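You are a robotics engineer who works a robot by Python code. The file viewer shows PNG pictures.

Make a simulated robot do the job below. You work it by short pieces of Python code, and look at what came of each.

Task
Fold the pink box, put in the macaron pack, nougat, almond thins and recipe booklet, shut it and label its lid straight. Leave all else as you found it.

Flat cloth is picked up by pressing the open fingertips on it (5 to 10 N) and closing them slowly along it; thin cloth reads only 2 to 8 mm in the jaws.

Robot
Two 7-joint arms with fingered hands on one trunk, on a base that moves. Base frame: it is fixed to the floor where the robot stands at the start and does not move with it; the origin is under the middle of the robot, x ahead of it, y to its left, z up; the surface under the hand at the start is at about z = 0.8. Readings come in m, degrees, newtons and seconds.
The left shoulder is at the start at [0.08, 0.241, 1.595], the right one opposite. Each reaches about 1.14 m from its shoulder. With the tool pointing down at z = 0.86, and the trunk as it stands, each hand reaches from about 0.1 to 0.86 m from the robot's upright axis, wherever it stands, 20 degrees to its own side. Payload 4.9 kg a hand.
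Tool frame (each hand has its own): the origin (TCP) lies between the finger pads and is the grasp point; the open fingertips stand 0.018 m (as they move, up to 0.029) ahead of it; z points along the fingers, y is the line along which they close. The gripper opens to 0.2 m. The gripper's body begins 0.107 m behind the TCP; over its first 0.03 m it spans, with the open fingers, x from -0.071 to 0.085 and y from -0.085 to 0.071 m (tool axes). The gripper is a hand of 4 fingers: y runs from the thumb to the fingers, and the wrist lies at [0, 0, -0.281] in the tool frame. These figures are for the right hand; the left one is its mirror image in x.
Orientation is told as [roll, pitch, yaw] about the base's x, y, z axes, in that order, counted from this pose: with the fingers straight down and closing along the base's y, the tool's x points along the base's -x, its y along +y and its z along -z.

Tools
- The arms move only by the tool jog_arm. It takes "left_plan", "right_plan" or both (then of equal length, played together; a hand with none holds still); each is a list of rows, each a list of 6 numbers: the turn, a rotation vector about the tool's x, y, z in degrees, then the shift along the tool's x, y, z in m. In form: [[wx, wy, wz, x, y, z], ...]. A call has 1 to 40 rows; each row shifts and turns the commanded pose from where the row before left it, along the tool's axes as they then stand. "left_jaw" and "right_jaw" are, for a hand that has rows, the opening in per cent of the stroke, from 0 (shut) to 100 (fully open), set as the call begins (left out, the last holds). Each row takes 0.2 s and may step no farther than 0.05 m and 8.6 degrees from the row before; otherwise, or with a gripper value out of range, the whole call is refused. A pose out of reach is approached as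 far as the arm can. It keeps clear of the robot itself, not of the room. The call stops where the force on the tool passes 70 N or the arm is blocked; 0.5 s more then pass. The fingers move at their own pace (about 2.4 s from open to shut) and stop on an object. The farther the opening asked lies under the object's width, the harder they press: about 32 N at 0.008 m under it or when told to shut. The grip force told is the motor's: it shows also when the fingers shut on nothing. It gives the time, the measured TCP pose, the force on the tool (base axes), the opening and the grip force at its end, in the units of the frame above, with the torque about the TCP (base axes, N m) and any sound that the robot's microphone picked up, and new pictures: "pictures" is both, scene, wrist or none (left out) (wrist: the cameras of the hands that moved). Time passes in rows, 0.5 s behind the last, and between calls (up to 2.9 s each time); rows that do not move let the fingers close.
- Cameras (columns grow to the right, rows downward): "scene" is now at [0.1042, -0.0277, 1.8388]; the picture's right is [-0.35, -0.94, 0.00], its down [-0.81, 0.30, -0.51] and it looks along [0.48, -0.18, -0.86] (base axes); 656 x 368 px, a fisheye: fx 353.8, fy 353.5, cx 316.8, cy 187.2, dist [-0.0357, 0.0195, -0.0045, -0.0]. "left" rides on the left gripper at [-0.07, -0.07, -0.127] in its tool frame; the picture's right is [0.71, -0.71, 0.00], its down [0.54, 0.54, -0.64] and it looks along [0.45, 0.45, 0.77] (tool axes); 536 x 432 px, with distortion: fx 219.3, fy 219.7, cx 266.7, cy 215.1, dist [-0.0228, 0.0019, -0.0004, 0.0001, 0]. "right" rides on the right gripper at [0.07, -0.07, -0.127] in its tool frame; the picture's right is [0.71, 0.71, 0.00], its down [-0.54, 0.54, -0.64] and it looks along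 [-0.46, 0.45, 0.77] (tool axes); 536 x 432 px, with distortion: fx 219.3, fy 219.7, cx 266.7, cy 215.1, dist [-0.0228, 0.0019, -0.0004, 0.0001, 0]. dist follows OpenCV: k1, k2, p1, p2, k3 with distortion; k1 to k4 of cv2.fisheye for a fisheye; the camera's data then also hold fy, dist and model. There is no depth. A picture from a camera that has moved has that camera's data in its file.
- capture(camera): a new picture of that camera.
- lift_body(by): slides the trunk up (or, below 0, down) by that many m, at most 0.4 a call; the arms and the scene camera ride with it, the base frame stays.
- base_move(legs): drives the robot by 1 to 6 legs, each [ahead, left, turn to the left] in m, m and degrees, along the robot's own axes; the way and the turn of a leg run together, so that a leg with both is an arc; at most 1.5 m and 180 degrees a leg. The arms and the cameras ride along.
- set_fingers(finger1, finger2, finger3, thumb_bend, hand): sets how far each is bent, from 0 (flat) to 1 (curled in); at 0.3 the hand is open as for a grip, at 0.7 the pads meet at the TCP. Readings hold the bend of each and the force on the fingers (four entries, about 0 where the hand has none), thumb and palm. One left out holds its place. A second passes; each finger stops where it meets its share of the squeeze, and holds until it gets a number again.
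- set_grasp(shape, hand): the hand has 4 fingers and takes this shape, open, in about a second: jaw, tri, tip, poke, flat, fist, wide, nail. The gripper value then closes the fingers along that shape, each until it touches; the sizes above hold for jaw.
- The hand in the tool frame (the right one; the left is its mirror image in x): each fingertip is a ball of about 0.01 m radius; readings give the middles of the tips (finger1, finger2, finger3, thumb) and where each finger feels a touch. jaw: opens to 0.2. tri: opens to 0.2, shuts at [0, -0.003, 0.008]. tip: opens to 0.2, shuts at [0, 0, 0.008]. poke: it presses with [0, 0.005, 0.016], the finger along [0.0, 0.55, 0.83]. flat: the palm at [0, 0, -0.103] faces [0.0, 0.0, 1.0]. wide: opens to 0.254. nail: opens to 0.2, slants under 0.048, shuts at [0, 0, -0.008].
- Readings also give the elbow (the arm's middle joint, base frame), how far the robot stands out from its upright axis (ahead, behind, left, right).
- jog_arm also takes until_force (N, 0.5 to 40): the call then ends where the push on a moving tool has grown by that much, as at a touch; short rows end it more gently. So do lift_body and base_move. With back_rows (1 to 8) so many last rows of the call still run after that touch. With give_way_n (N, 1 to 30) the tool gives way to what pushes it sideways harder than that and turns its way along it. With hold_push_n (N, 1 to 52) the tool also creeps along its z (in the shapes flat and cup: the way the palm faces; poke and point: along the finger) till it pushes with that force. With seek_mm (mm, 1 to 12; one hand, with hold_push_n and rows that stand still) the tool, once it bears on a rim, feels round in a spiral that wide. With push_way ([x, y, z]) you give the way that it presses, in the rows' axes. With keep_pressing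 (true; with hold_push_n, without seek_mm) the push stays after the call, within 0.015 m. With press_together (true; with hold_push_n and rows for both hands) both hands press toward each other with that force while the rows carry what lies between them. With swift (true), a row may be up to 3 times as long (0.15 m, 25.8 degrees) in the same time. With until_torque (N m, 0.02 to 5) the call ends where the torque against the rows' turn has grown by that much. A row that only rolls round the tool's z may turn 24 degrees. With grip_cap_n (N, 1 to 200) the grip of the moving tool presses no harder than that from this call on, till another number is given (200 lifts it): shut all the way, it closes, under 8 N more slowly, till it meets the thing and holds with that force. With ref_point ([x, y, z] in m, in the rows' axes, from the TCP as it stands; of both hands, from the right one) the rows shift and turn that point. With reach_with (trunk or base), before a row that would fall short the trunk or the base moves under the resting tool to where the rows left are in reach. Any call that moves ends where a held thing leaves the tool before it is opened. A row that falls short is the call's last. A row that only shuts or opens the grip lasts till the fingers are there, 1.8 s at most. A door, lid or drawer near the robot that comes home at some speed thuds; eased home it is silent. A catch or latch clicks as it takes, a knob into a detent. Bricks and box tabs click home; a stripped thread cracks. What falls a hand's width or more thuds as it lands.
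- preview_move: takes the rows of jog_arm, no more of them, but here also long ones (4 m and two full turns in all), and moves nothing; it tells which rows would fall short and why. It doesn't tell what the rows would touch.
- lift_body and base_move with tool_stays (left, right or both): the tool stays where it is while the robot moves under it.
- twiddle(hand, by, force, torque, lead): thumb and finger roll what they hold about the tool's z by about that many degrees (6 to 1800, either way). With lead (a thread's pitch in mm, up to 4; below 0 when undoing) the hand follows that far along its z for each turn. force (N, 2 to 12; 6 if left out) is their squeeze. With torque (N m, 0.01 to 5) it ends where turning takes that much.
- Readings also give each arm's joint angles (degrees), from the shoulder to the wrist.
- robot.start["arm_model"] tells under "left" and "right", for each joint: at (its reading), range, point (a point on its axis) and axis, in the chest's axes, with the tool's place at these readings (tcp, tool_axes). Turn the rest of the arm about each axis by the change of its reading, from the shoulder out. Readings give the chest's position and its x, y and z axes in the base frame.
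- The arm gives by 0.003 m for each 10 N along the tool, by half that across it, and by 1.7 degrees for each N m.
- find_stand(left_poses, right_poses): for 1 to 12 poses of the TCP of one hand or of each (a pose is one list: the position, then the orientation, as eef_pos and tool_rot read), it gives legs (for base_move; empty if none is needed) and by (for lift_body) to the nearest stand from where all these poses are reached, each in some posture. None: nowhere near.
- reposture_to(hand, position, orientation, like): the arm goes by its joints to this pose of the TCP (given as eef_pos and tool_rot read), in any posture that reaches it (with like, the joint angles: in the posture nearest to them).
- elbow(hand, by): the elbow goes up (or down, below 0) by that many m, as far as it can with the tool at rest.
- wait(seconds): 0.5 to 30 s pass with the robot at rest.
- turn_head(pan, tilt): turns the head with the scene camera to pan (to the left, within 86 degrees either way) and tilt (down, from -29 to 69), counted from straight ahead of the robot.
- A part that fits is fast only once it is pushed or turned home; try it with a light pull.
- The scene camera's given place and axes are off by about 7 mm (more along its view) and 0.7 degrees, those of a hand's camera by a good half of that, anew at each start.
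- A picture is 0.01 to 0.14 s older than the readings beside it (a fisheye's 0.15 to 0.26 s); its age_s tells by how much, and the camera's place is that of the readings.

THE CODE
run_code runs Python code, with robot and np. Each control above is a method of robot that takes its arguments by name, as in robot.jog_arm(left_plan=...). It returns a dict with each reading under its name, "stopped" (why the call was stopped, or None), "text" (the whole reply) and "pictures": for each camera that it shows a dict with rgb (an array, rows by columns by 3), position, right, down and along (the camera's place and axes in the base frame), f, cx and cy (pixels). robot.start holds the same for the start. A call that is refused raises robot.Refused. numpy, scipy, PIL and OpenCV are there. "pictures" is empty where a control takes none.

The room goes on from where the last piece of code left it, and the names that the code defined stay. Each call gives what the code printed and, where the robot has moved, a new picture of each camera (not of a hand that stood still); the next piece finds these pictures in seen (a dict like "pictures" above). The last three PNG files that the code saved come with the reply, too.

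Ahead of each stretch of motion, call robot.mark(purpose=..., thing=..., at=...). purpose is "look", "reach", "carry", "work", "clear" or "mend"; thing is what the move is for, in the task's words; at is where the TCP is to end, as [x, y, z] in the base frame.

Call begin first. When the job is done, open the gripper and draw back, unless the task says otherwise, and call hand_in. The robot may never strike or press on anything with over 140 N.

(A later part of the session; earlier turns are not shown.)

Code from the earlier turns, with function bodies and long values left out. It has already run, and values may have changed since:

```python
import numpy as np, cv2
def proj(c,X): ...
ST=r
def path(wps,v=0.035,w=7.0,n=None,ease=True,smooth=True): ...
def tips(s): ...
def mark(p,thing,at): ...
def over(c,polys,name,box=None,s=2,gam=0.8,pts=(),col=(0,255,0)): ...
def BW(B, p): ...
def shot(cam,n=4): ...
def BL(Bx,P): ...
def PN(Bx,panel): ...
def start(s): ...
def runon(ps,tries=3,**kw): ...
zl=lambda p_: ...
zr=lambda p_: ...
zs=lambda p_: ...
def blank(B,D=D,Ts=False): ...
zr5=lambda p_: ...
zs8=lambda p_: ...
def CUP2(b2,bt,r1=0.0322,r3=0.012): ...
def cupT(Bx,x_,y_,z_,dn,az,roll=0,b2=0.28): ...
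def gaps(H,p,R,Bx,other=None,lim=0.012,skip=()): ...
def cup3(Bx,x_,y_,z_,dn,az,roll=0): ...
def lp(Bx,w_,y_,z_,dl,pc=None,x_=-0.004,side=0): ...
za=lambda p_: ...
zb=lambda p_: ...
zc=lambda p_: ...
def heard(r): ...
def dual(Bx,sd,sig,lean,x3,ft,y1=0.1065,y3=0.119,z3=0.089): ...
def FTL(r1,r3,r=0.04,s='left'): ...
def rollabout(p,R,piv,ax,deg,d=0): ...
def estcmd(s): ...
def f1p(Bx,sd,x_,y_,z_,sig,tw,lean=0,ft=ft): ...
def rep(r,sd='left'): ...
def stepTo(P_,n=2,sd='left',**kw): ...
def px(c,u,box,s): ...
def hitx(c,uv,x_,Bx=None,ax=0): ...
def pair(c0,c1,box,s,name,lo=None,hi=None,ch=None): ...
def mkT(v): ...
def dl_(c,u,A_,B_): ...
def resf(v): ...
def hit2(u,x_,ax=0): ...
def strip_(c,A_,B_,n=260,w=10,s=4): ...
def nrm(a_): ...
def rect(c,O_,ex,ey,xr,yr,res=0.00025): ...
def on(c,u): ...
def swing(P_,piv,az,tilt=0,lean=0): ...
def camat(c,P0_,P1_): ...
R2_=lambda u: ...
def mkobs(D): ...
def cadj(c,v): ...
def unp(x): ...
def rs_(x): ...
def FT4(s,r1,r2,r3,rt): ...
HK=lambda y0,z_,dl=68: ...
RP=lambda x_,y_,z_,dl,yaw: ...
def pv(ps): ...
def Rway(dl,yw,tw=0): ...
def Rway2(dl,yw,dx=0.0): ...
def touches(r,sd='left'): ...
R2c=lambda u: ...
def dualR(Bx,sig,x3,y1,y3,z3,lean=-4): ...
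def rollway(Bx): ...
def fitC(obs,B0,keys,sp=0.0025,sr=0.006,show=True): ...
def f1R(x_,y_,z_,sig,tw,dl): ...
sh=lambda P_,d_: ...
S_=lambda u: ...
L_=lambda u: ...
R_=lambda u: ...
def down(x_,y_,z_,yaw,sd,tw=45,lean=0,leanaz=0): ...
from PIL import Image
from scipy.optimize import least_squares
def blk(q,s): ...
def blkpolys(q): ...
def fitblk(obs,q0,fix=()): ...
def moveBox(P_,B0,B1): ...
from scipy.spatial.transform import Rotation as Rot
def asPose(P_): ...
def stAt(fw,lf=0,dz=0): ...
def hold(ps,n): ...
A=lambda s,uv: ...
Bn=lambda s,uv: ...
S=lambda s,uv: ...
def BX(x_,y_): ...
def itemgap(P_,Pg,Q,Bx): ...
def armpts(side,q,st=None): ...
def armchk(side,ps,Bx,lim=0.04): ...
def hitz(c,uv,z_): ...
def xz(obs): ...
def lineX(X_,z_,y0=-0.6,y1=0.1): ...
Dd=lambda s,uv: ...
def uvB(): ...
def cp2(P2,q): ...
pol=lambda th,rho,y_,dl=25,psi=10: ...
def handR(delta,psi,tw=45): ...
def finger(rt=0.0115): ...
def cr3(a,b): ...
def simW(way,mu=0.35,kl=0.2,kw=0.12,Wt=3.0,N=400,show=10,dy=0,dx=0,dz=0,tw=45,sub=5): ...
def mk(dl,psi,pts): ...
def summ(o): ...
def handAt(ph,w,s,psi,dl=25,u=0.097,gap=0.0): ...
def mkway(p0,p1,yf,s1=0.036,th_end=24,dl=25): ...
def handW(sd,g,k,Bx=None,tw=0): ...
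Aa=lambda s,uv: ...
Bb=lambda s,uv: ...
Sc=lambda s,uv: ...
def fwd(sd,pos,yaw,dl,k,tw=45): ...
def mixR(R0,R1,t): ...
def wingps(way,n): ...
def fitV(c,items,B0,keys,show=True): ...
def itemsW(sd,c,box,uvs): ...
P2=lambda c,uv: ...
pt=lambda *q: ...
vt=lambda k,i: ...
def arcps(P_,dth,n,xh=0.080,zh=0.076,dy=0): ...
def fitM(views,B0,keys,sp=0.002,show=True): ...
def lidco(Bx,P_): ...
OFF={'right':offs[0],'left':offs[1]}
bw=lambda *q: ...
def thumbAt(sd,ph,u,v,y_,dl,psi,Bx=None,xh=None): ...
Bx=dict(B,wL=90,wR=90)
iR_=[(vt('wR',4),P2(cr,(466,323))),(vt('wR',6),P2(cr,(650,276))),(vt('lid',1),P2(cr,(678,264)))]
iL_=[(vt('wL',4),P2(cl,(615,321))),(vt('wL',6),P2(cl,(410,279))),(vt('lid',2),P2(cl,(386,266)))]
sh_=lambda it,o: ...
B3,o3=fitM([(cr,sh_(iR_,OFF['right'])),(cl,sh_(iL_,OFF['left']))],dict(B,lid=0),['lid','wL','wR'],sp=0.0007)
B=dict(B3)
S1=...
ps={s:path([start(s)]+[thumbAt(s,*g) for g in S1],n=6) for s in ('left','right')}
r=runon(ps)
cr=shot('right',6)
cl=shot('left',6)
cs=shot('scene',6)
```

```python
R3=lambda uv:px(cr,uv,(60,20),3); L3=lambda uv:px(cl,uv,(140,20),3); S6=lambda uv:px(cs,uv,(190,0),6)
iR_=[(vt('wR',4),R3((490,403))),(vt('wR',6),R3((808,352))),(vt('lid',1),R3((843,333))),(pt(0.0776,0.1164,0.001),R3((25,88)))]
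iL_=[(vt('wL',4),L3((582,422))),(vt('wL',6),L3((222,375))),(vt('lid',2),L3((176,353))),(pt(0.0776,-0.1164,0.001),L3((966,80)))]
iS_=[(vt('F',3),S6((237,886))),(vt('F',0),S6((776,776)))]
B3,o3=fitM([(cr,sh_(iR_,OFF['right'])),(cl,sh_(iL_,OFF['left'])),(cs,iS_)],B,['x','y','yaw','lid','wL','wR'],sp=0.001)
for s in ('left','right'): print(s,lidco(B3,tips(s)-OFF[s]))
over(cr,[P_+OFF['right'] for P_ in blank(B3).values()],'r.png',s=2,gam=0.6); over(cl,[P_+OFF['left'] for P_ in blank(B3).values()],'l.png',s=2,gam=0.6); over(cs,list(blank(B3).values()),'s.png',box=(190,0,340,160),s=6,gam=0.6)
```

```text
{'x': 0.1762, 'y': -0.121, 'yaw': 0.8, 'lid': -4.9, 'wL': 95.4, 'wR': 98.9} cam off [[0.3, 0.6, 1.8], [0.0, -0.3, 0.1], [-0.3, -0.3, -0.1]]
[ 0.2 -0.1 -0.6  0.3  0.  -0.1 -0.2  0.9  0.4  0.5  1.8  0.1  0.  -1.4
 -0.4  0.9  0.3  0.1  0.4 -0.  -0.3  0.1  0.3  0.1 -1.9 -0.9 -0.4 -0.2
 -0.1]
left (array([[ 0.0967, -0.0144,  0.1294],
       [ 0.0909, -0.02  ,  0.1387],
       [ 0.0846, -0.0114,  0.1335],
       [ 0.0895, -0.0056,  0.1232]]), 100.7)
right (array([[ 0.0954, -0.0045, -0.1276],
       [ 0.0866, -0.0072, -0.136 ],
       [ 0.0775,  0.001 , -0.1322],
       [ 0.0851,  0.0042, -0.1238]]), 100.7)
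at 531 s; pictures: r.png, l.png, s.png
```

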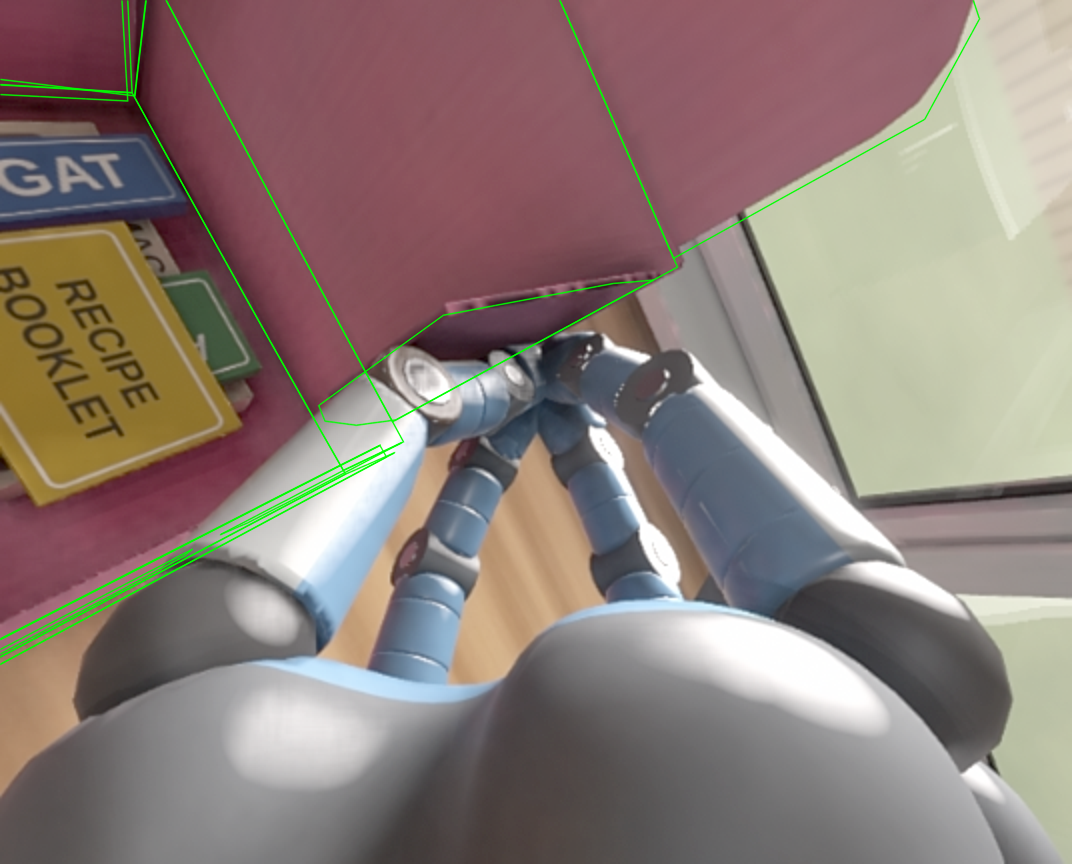

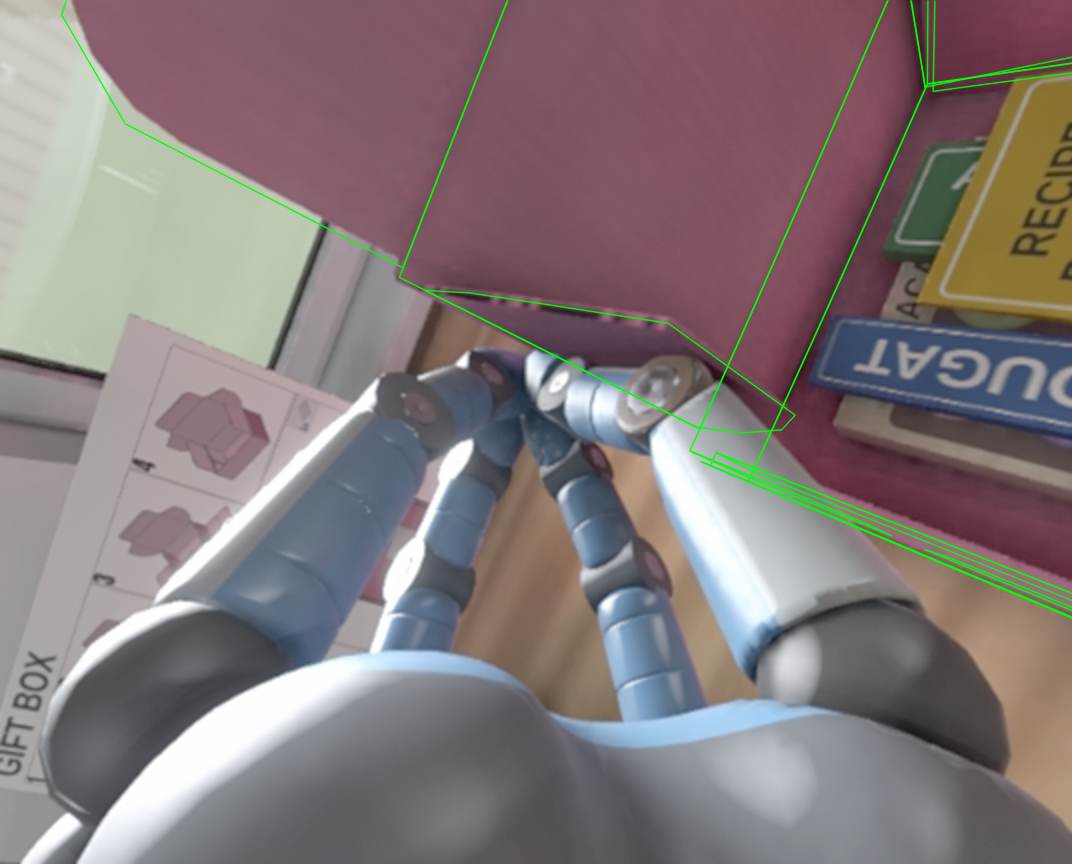

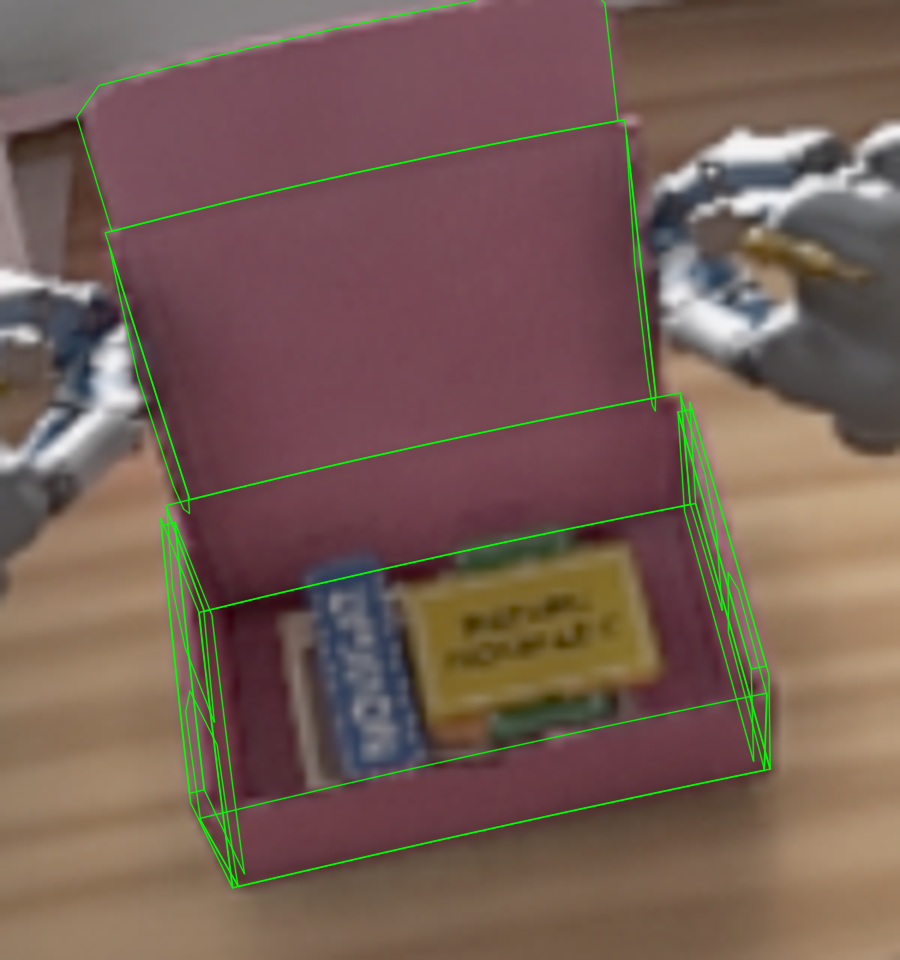

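```python
B=dict(B3); N_=PN(B,'base'); bw=lambda *q:np.ravel(BW(B,list(q)))
def arcT(sd,dth,n,ddl,dpsi=0,dr=0.0012,dy=0,dxh=0):
    P_=start(sd); tt=np.array(ST[sd+'_fingertips'][3]); q=np.ravel(BL(B,P_[0]+P_[1]@tt-OFF[sd])); h=BL(B,blank(B)['lid'])[0]; rho=np.hypot(q[0]-h[0],q[2]-h[2]); th=np.arctan2(q[2]-h[2],h[0]-q[0]); o=[]; sg=1 if sd=='left' else -1
    for t in np.linspace(0,1,9):
        a=th-np.radians(dth)*t; r_=rho-dr*min(1,dth*t/10); e=np.cross(P_[1][:,2],[0,0,1.]); e/=np.linalg.norm(e)
        R_=Rot.from_rotvec([0,0,np.radians(dpsi*t)*sg]).as_matrix()@Rot.from_rotvec(e*np.radians(ddl*t)).as_matrix()@P_[1]
        o.append((bw(h[0]+dxh*t-r_*np.cos(a),q[1]+sg*dy*t,h[2]+r_*np.sin(a))+OFF[sd]-R_@tt,R_))
    return path(o,n=n)
ps={s:arcT(s,32,7,8,0.5) for s in ('left','right')}
for s in ps: print((N_.T@start(s)[1][:,2]).round(2),(N_.T@ps[s][-1][1][:,2]).round(2))
mark('work','lid, swung down with its wings held in',ps['right'][-1][0])
r=runon(ps,still=2); print(heard(r))
for s in ('left','right'): print(s,BL(B,tips(s)-OFF[s])[3].round(4))
cr=shot('right',6); cl=shot('left',6); cs=shot('scene',6); Bx=dict(B,lid=B['lid']+32)
over(cr,[P_+OFF['right'] for P_ in blank(Bx).values()],'r.png',s=2,gam=0.6); over(cl,[P_+OFF['left'] for P_ in blank(Bx).values()],'l.png',s=2,gam=0.6); over(cs,list(blank(Bx).values()),'s.png',box=(190,0,340,160),s=6,gam=0.6)
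```

```text
[ 0.73 -0.54 -0.42] [ 0.77 -0.56 -0.29]
[ 0.77  0.48 -0.42] [ 0.81  0.5  -0.29]
  err left [1.5 5.3 2.4] 0.3
  err right [ 0.8 -5.4 -0.3] 0.8
t 532.9 stopped: None
  left [0.2337 0.0124 0.1681] F(table) [1.8 9.2 2.8] w 0.0 ff [0.0, 0.1, 0.0, 0.0, 0.6, 0.1] q [105, 18, -110, 114, 52, -42, 55]
  right [ 0.2247 -0.251   0.1643] F(table) [-0.1 -8.6  2.2] w 0.0004 ff [0.1, 0.1, 0.1, 0.1, 0.0, 0.0] q [101, 22, -116, 116, 39, -34, 72]
    left_touch : [None, None, None, [-0.001, -0.0585, -0.0387]]
[]
left [0.0588 0.1214 0.1613]
right [ 0.0502 -0.122   0.1535]
at 533 s; pictures: scene, right, left, r.png, l.png, s.png
```

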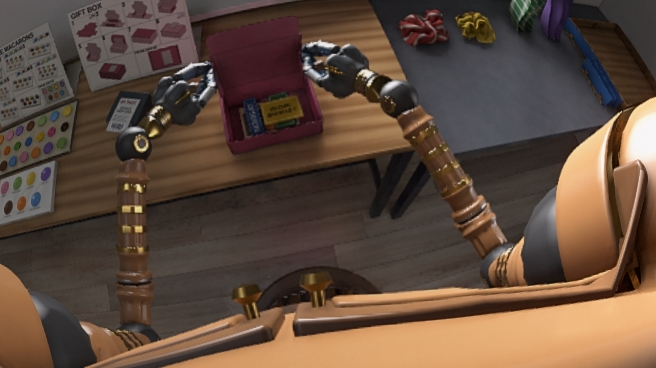

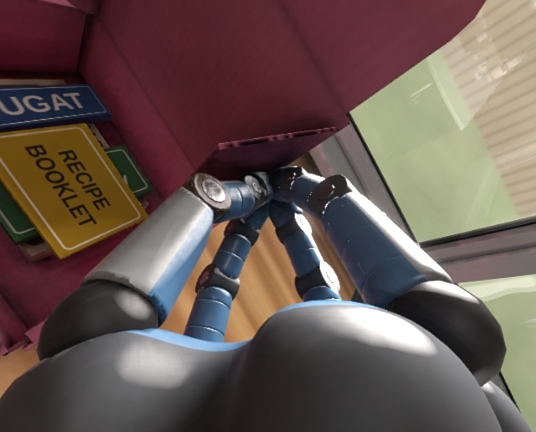

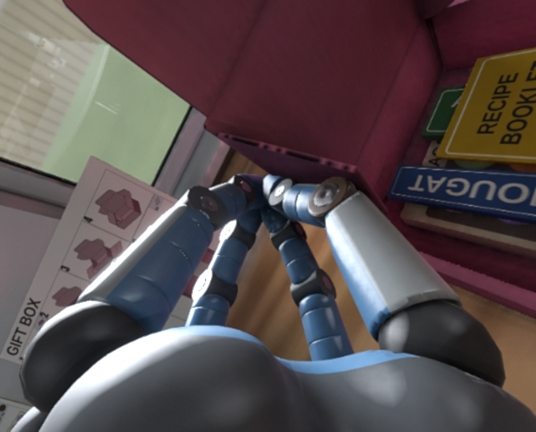

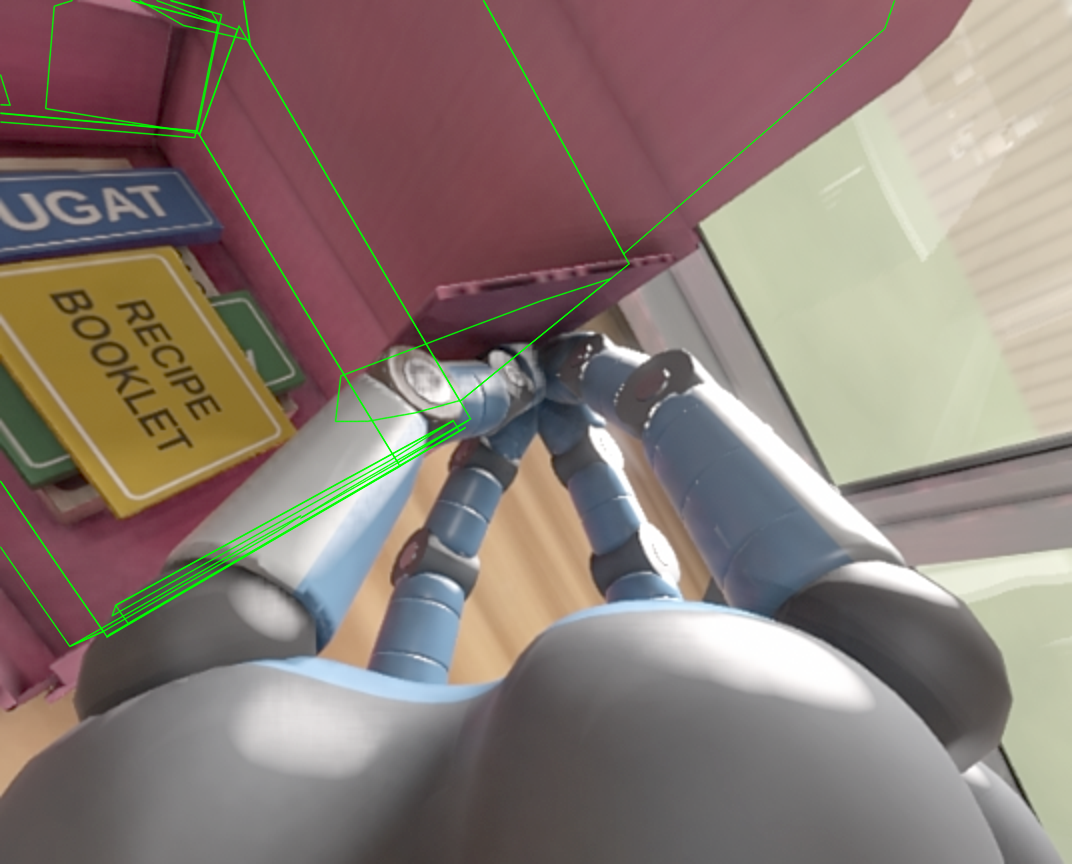

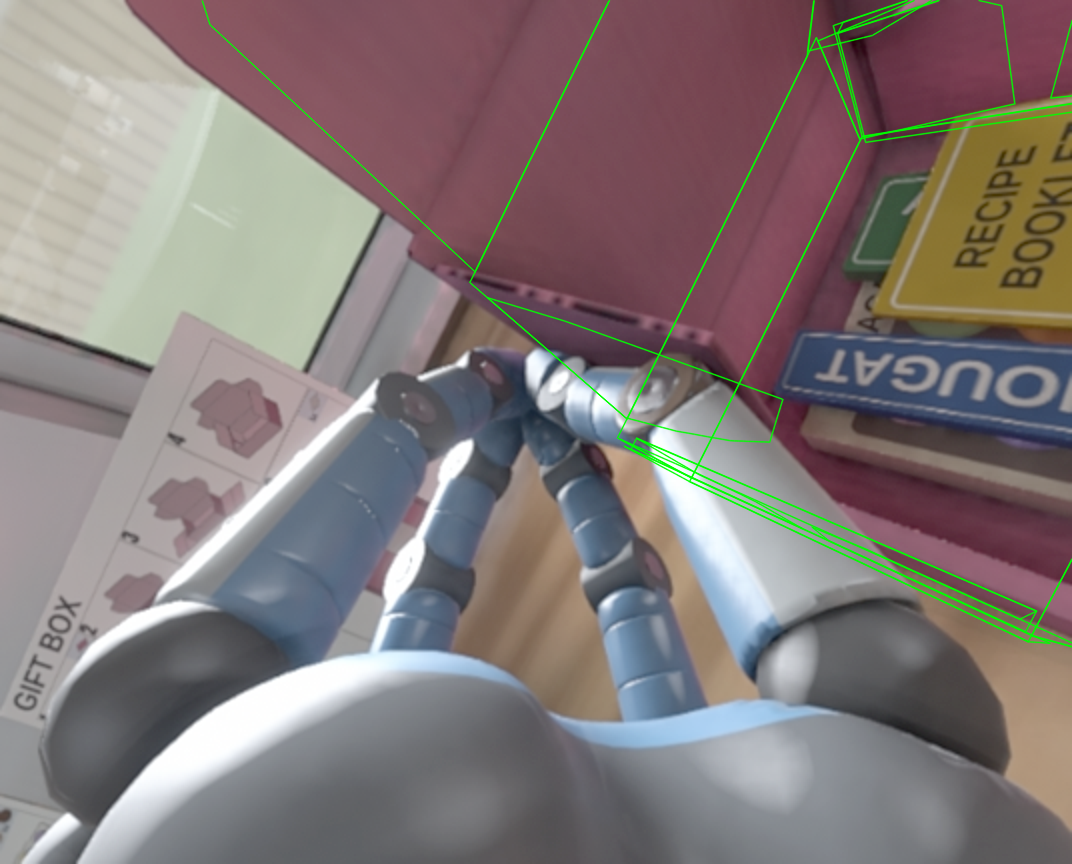

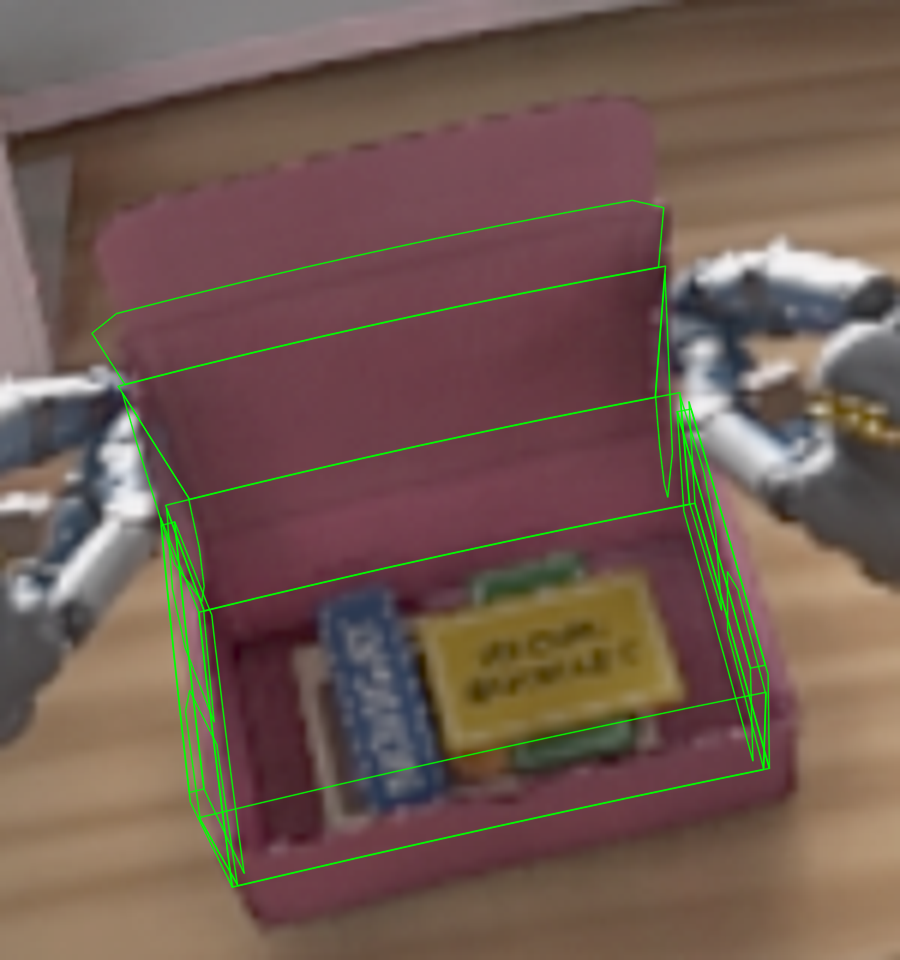

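```python
iR_=[(vt('wR',4),P2(cr,(437,291))),(vt('wR',6),P2(cr,(672,257))),(vt('lid',1),P2(cr,(698,245))),(pt(0.0776,0.1164,0.001),P2(cr,(159,146))),(pt(-0.074,-0.1164,0.0787),P2(cr,(52,662)))]
iL_=[(vt('wL',4),P2(cl,(714,338))),(vt('wL',6),P2(cl,(440,268))),(vt('lid',2),P2(cl,(411,251))),(pt(0.0776,-0.1164,0.001),P2(cl,(880,146)))]
S6=lambda uv:px(cs,uv,(190,0),6); iS_=[(vt('F',3),S6((265,926))),(vt('F',0),S6((795,794)))]
B3,o3=fitM([(cr,sh_(iR_,OFF['right'])),(cl,sh_(iL_,OFF['left'])),(cs,iS_)],dict(B,lid=12),['x','y','yaw','B','lid','wL','wR'],sp=0.001)
for s in ('left','right'): print(s,lidco(B3,tips(s)-OFF[s]),ST[s+'_force'],ST[s+'_mean force'],ST[s+'_torque'])
over(cr,[P_+OFF['right'] for P_ in blank(B3).values()],'r.png',s=2,gam=0.6); over(cl,[P_+OFF['left'] for P_ in blank(B3).values()],'l.png',s=2,gam=0.6); over(cs,list(blank(B3).values()),'s.png',box=(190,0,340,160),s=6,gam=0.6)
```

```text
{'x': 0.1566, 'y': -0.1262, 'yaw': 2.7, 'B': 96.4, 'lid': -6.4, 'wL': 90.4, 'wR': 103.6} cam off [[-0.5, -0.1, 0.2], [0.6, 0.7, -1.1], [-0.0, -0.6, -0.0]]
[-0.4  0.1 -0.1  0.6 -0.6 -1.8  0.3 -2.9  1.4  1.1 -0.6 -0.   0.2 -0.3
 -0.1 -0.9  0.3  0.7  0.1  3.8 -3.   0.7  0.6 -1.1 -0.6  0.1 -1.1  0.1
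 -0.1 -0.6 -0. ]
left (array([[ 0.0912, -0.0217,  0.1301],
       [ 0.0843, -0.027 ,  0.1388],
       [ 0.0791, -0.0178,  0.1334],
       [ 0.0852, -0.0121,  0.1238]]), 90.0) [3.6, 9.1, 2.2] [3.65, 8.59, 2.83] [-0.07, -0.01, -0.02]
right (array([[ 0.0868, -0.0049, -0.1242],
       [ 0.0772, -0.0067, -0.1319],
       [ 0.069 ,  0.0018, -0.1271],
       [ 0.0774,  0.0043, -0.1192]]), 90.0) [-1.0, -9.2, 3.7] [-1.88, -8.4, 2.17] [0.04, -0.02, -0.07]
at 533 s; pictures: r.png, l.png, s.png
```

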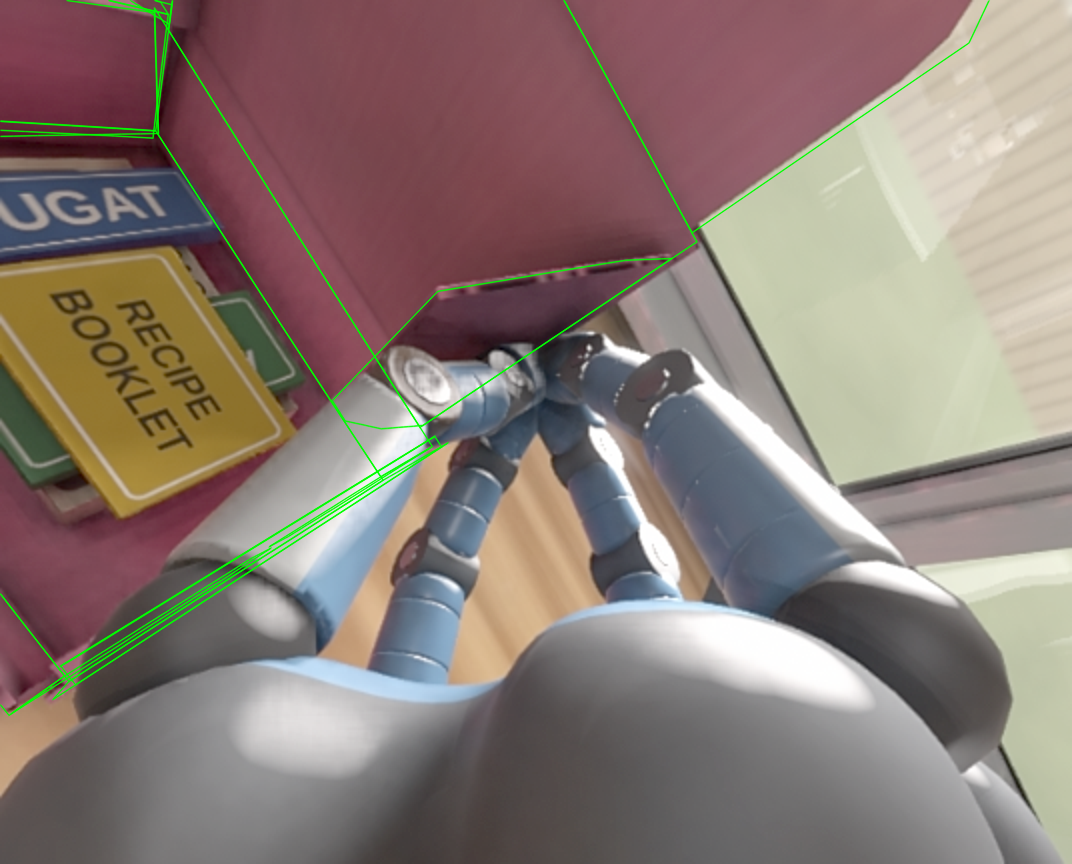

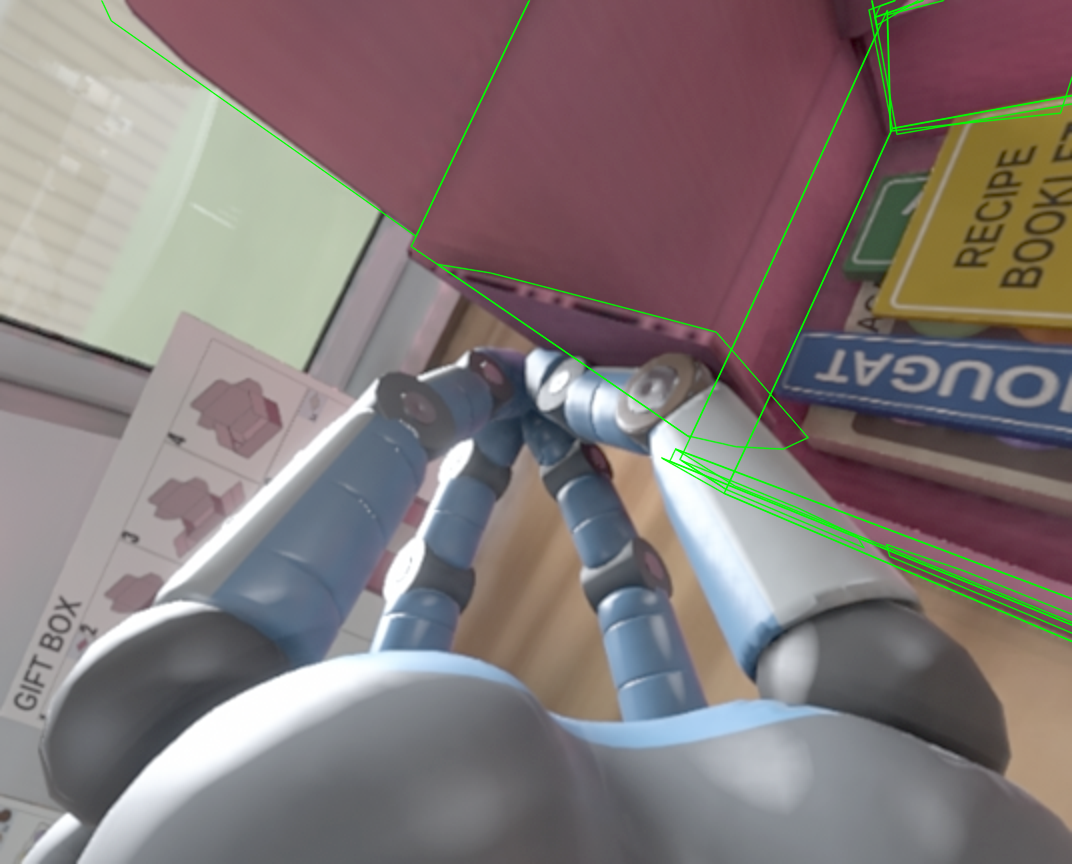

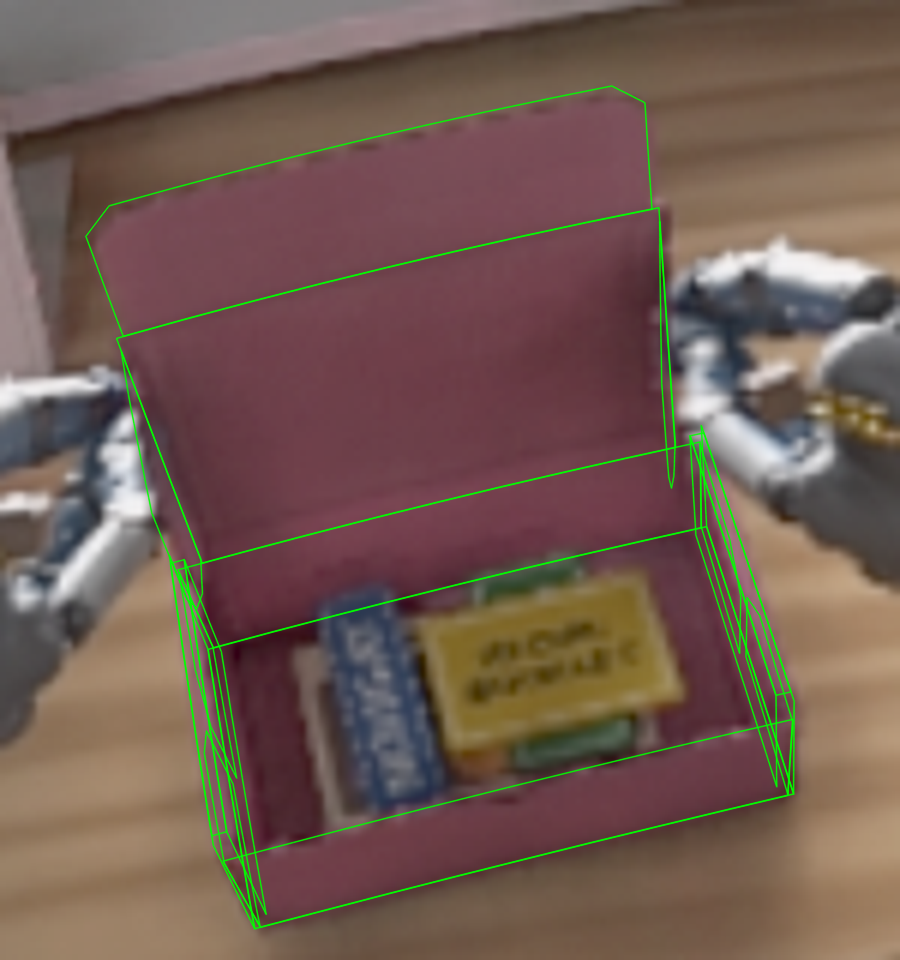

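```python
cr=shot('right',12); cl=shot('left',12); cs=shot('scene',12)
import cv2
def enh(c,box,s,name):
    a=c['rgb'][box[1]:box[3],box[0]:box[2]].astype(np.float32); g=np.log(a.mean(2)+6); g=g-cv2.GaussianBlur(g,(0,0),9); g=np.clip(128+g*520,0,255).astype(np.uint8)
    Image.fromarray(g).resize((g.shape[1]*s,g.shape[0]*s),Image.BICUBIC).save(name)
enh(cr,(0,0,380,370),3,'r.png'); enh(cl,(156,0,536,370),3,'l.png'); enh(cs,(195,5,335,165),7,'s.png')
```

```text
at 533 s; pictures: r.png, l.png, s.png
```

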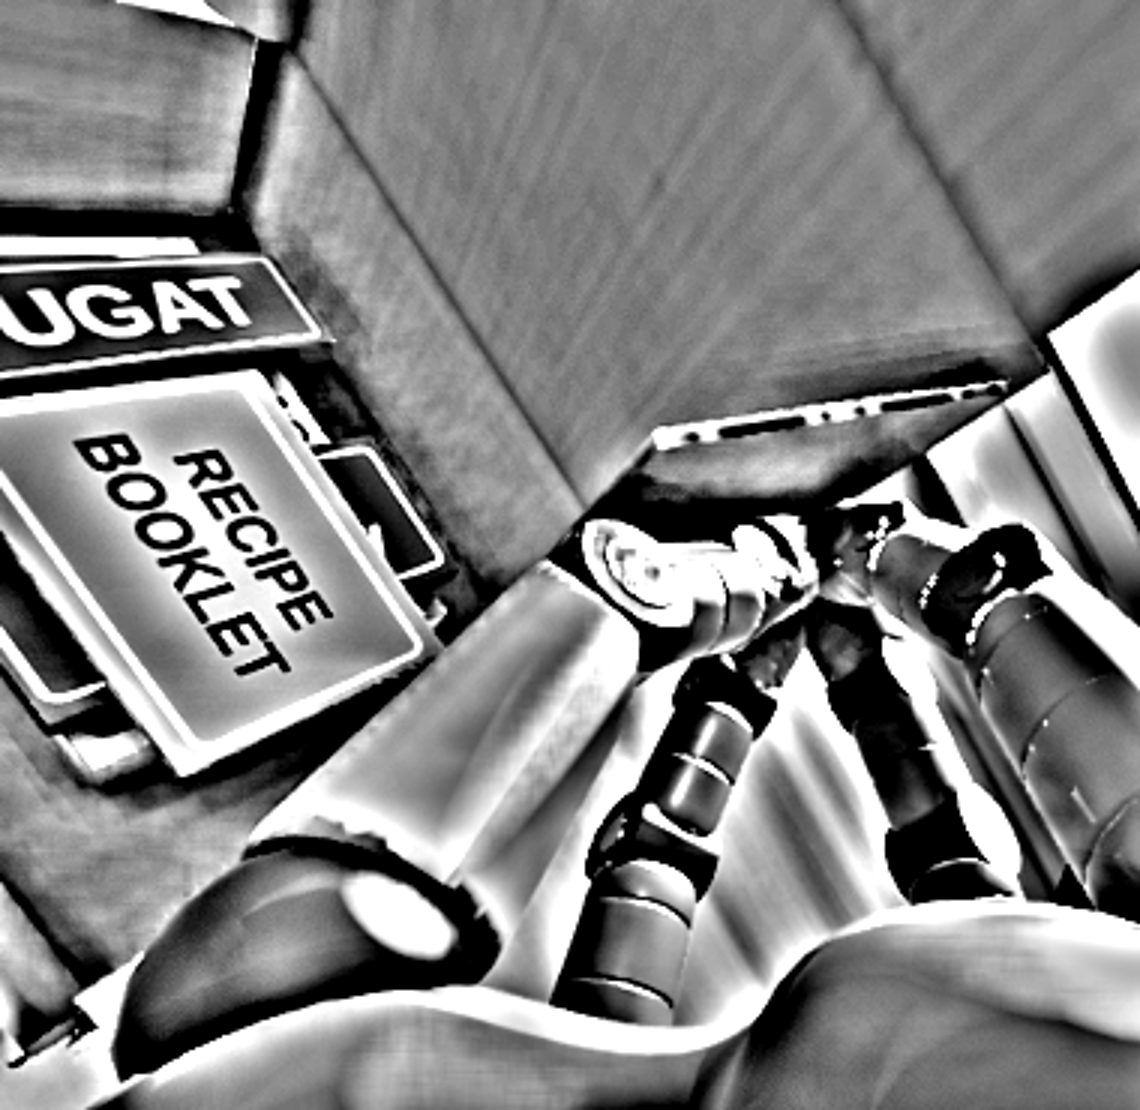

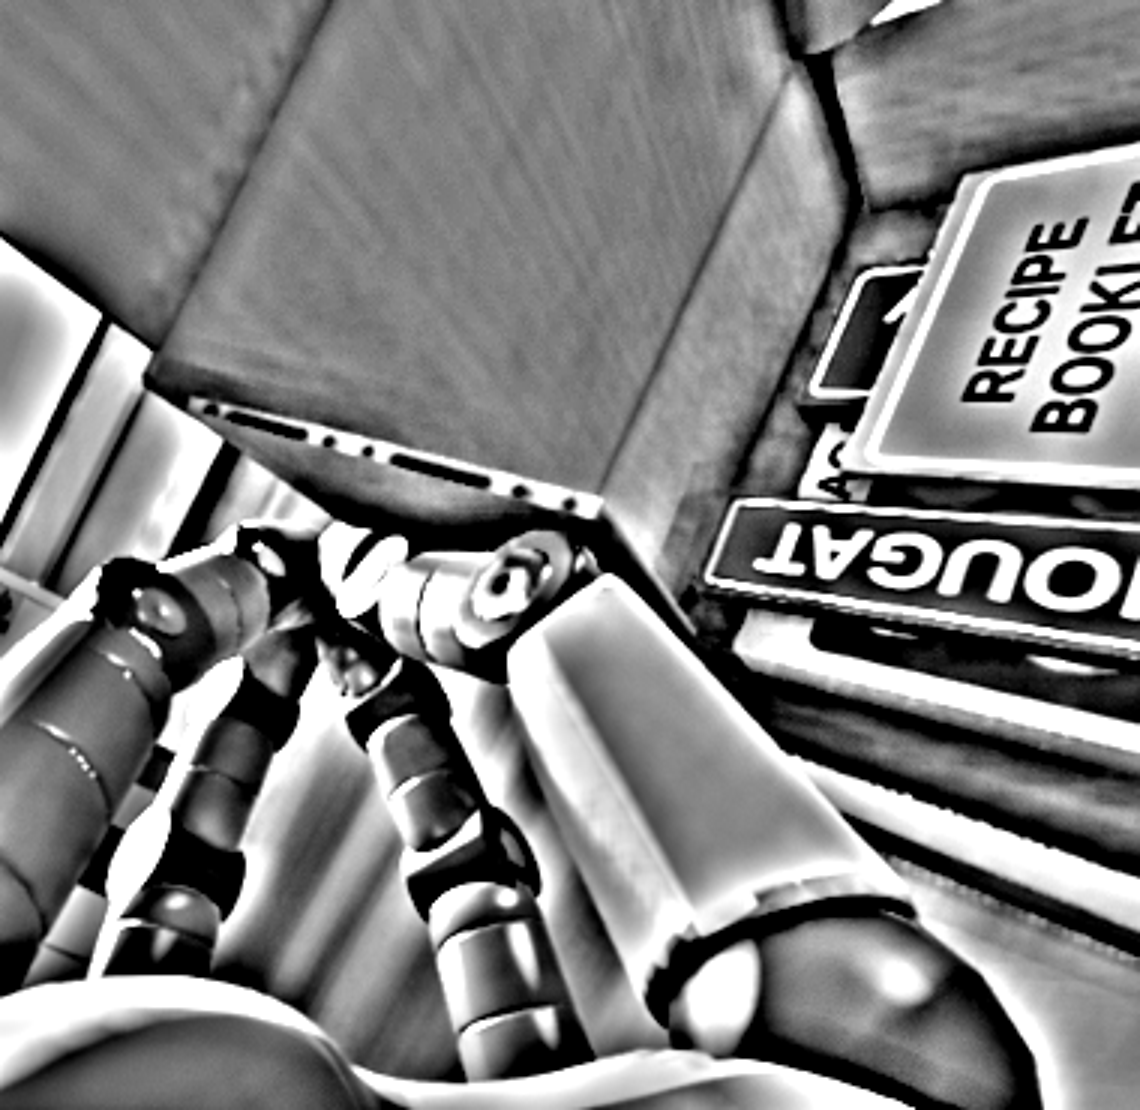

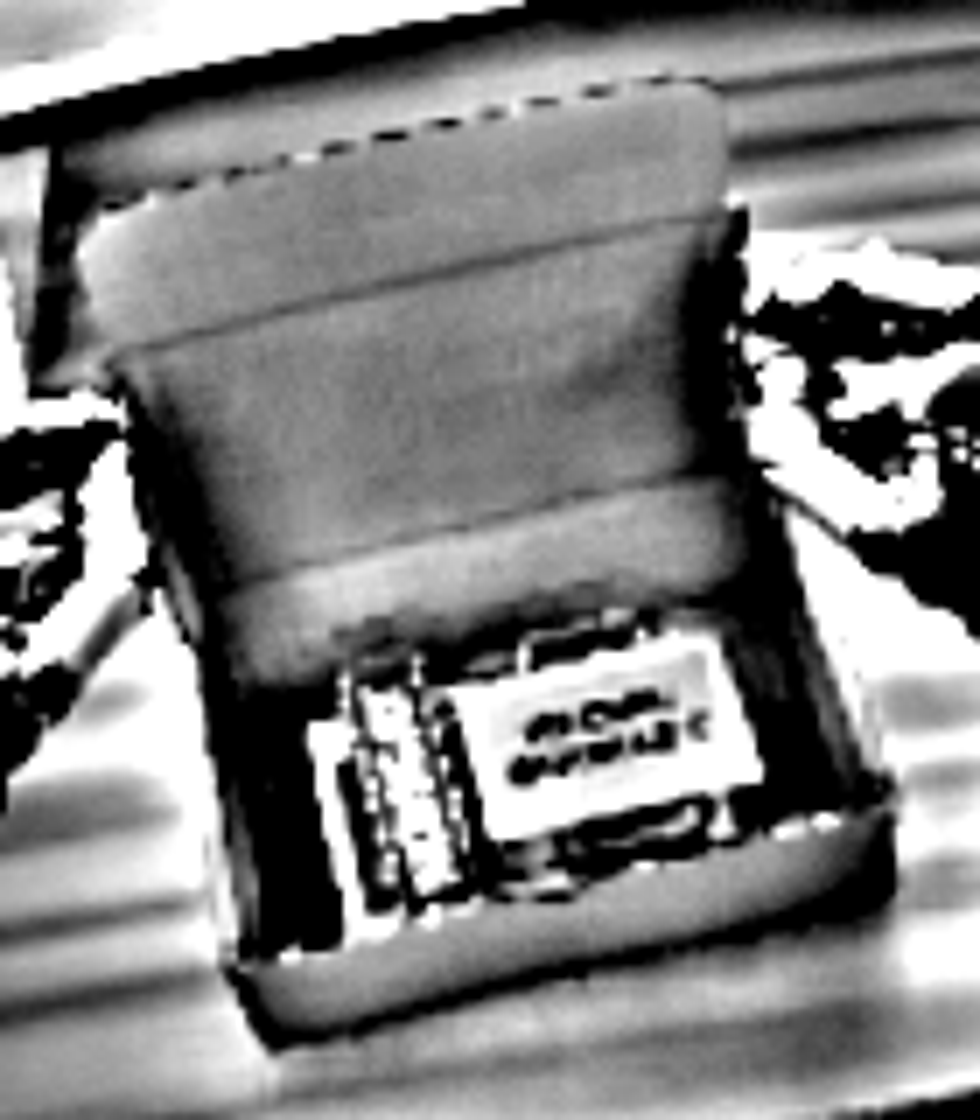

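```python
def fitM(views,B0,keys,sp=0.002,show=True):
    nk=len(keys)
    def mkB(v):
        Bx=dict(B0)
        for i,k in enumerate(keys): Bx[k]=B0.get(k,0)+v[i]
        return Bx
    def one(c,X,uv):
        if np.ndim(X)==1: return np.array(proj(c,X)).ravel()-uv
        P_=np.array(proj(c,np.linspace(X[0],X[1],60))).reshape(-1,2); i=min(np.argmin(np.linalg.norm(P_-uv,axis=1)),58); d=P_[i+1]-P_[i]; d/=np.linalg.norm(d); e=uv-P_[i]; return [d[0]*e[1]-d[1]*e[0]]
    def res(v):
        Bx=mkB(v); bl_=blank(Bx); o=[]
        for j,(c,items) in enumerate(views):
            d=v[nk+3*j:nk+3*j+3]; o+=[one(c,f(Bx,bl_)+d,uv) for f,uv in items]; o.append(d/sp)
        return np.concatenate(o)
    s=least_squares(res,np.zeros(nk+3*len(views)),x_scale=[0.002 if k in ('x','y','z') else 2 for k in keys]+[0.002]*3*len(views),loss='soft_l1',f_scale=1.5); Bx=mkB(s.x)
    if show: print({k:round(float(Bx[k]),4 if k in ('x','y','z') else 1) for k in keys},'cam off',[(N_.T@s.x[nk+3*j:nk+3*j+3]*1000).round(1).tolist() for j in range(len(views))]); print(res(s.x).round(1))
    return Bx,[s.x[nk+3*j:nk+3*j+3] for j in range(len(views))]
ln=lambda k,i,j:(lambda Bx,b:b[k][[i,j]])
RE=lambda uv:px(cr,uv,(0,0),3); LE=lambda uv:px(cl,uv,(156,0),3); SE=lambda uv:px(cs,uv,(195,5),7)
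print(BL(B,blank(B)['tuck']).round(3))
iR_=[(vt('wR',4),RE((655,437))),(vt('wR',6),RE((1008,386))),(vt('lid',1),RE((1047,367))),(pt(0.0776,0.1164,0.001),RE((237,215))),(pt(-0.074,-0.1164,0.0787),RE((76,997)))]+[(ln('lid',0,3),RE(u)) for u in ((305,65),(450,325),(583,508))]+[(ln('lid',1,2),RE(u)) for u in ((838,2),(950,190))]
iL_=[(vt('wL',4),LE((602,507))),(vt('wL',6),LE((191,402))),(vt('lid',2),LE((147,378))),(pt(0.0776,-0.1164,0.001),LE((862,205)))]+[(ln('lid',0,3),LE(u)) for u in ((790,68),(690,300),(603,485))]+[(ln('lid',1,2),LE(u)) for u in ((330,2),(240,190))]
iS_=[(vt('F',3),SE((272,1048))),(vt('F',0),SE((893,895))),(vt('F',2),SE((232,965))),(vt('F',1),SE((890,800)))]+[(ln('lid',0,3),SE(u)) for u in ((250,580),(690,477))]+[(ln('lid',1,2),SE(u)) for u in ((125,352),(700,217))]
B3,o3=fitM([(cr,sh_(iR_,OFF['right'])),(cl,sh_(iL_,OFF['left'])),(cs,iS_)],dict(B,lid=12,x=0.157),['x','y','yaw','B','F','lid','wL','wR'],sp=0.002)
for s,o in (('left',o3[1]),('right',o3[0])): print(s,lidco(B3,tips(s)-OFF[s]-o))
over(cr,[P_+OFF['right']+o3[0] for P_ in blank(B3).values()],'r.png',s=2,gam=0.6); over(cl,[P_+OFF['left']+o3[1] for P_ in blank(B3).values()],'l.png',s=2,gam=0.6); over(cs,[P_+o3[2] for P_ in blank(B3).values()],'s.png',box=(190,0,340,160),s=6,gam=0.6)
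```

```text
[[ 0.115 -0.107  0.227]
 [ 0.125 -0.107  0.286]
 [ 0.127 -0.095  0.297]
 [ 0.127  0.095  0.297]
 [ 0.125  0.107  0.286]
 [ 0.115  0.107  0.227]]
{'x': 0.1554, 'y': -0.1268, 'yaw': 2.8, 'B': 84.8, 'F': 86.7, 'lid': 9.7, 'wL': 92.0, 'wR': 105.9} cam off [[-0.3, 0.2, -0.4], [0.8, 0.6, -1.3], [-0.5, -0.8, -0.7]]
[-1.7  0.4  0.   0.7 -1.1 -1.  -0.4 -1.2  1.5  1.2  0.1 -5.1 -0.3 -1.8
  0.4 -0.1  0.2 -0.2 -0.8 -0.3 -1.2  0.1  1.2 -0.5  1.2  1.4  1.8  0.
  0.6 -0.1 -0.2  0.5  0.2 -0.6  0.2  0.4 -0.6  0.  -0.4  0.1  0.3 -0.2
  0.3 -0.5  0.1 -0.7 -0.3 -0.4 -0.3]
left (array([[ 0.0914, -0.0144,  0.1298],
       [ 0.0841, -0.0193,  0.1385],
       [ 0.0797, -0.0096,  0.1331],
       [ 0.0863, -0.0044,  0.1235]]), 85.4)
right (array([[ 0.0875,  0.0025, -0.1242],
       [ 0.0778,  0.0014, -0.1318],
       [ 0.0704,  0.0106, -0.127 ],
       [ 0.0789,  0.0123, -0.1192]]), 85.4)
at 533 s; pictures: r.png, l.png, s.png
```

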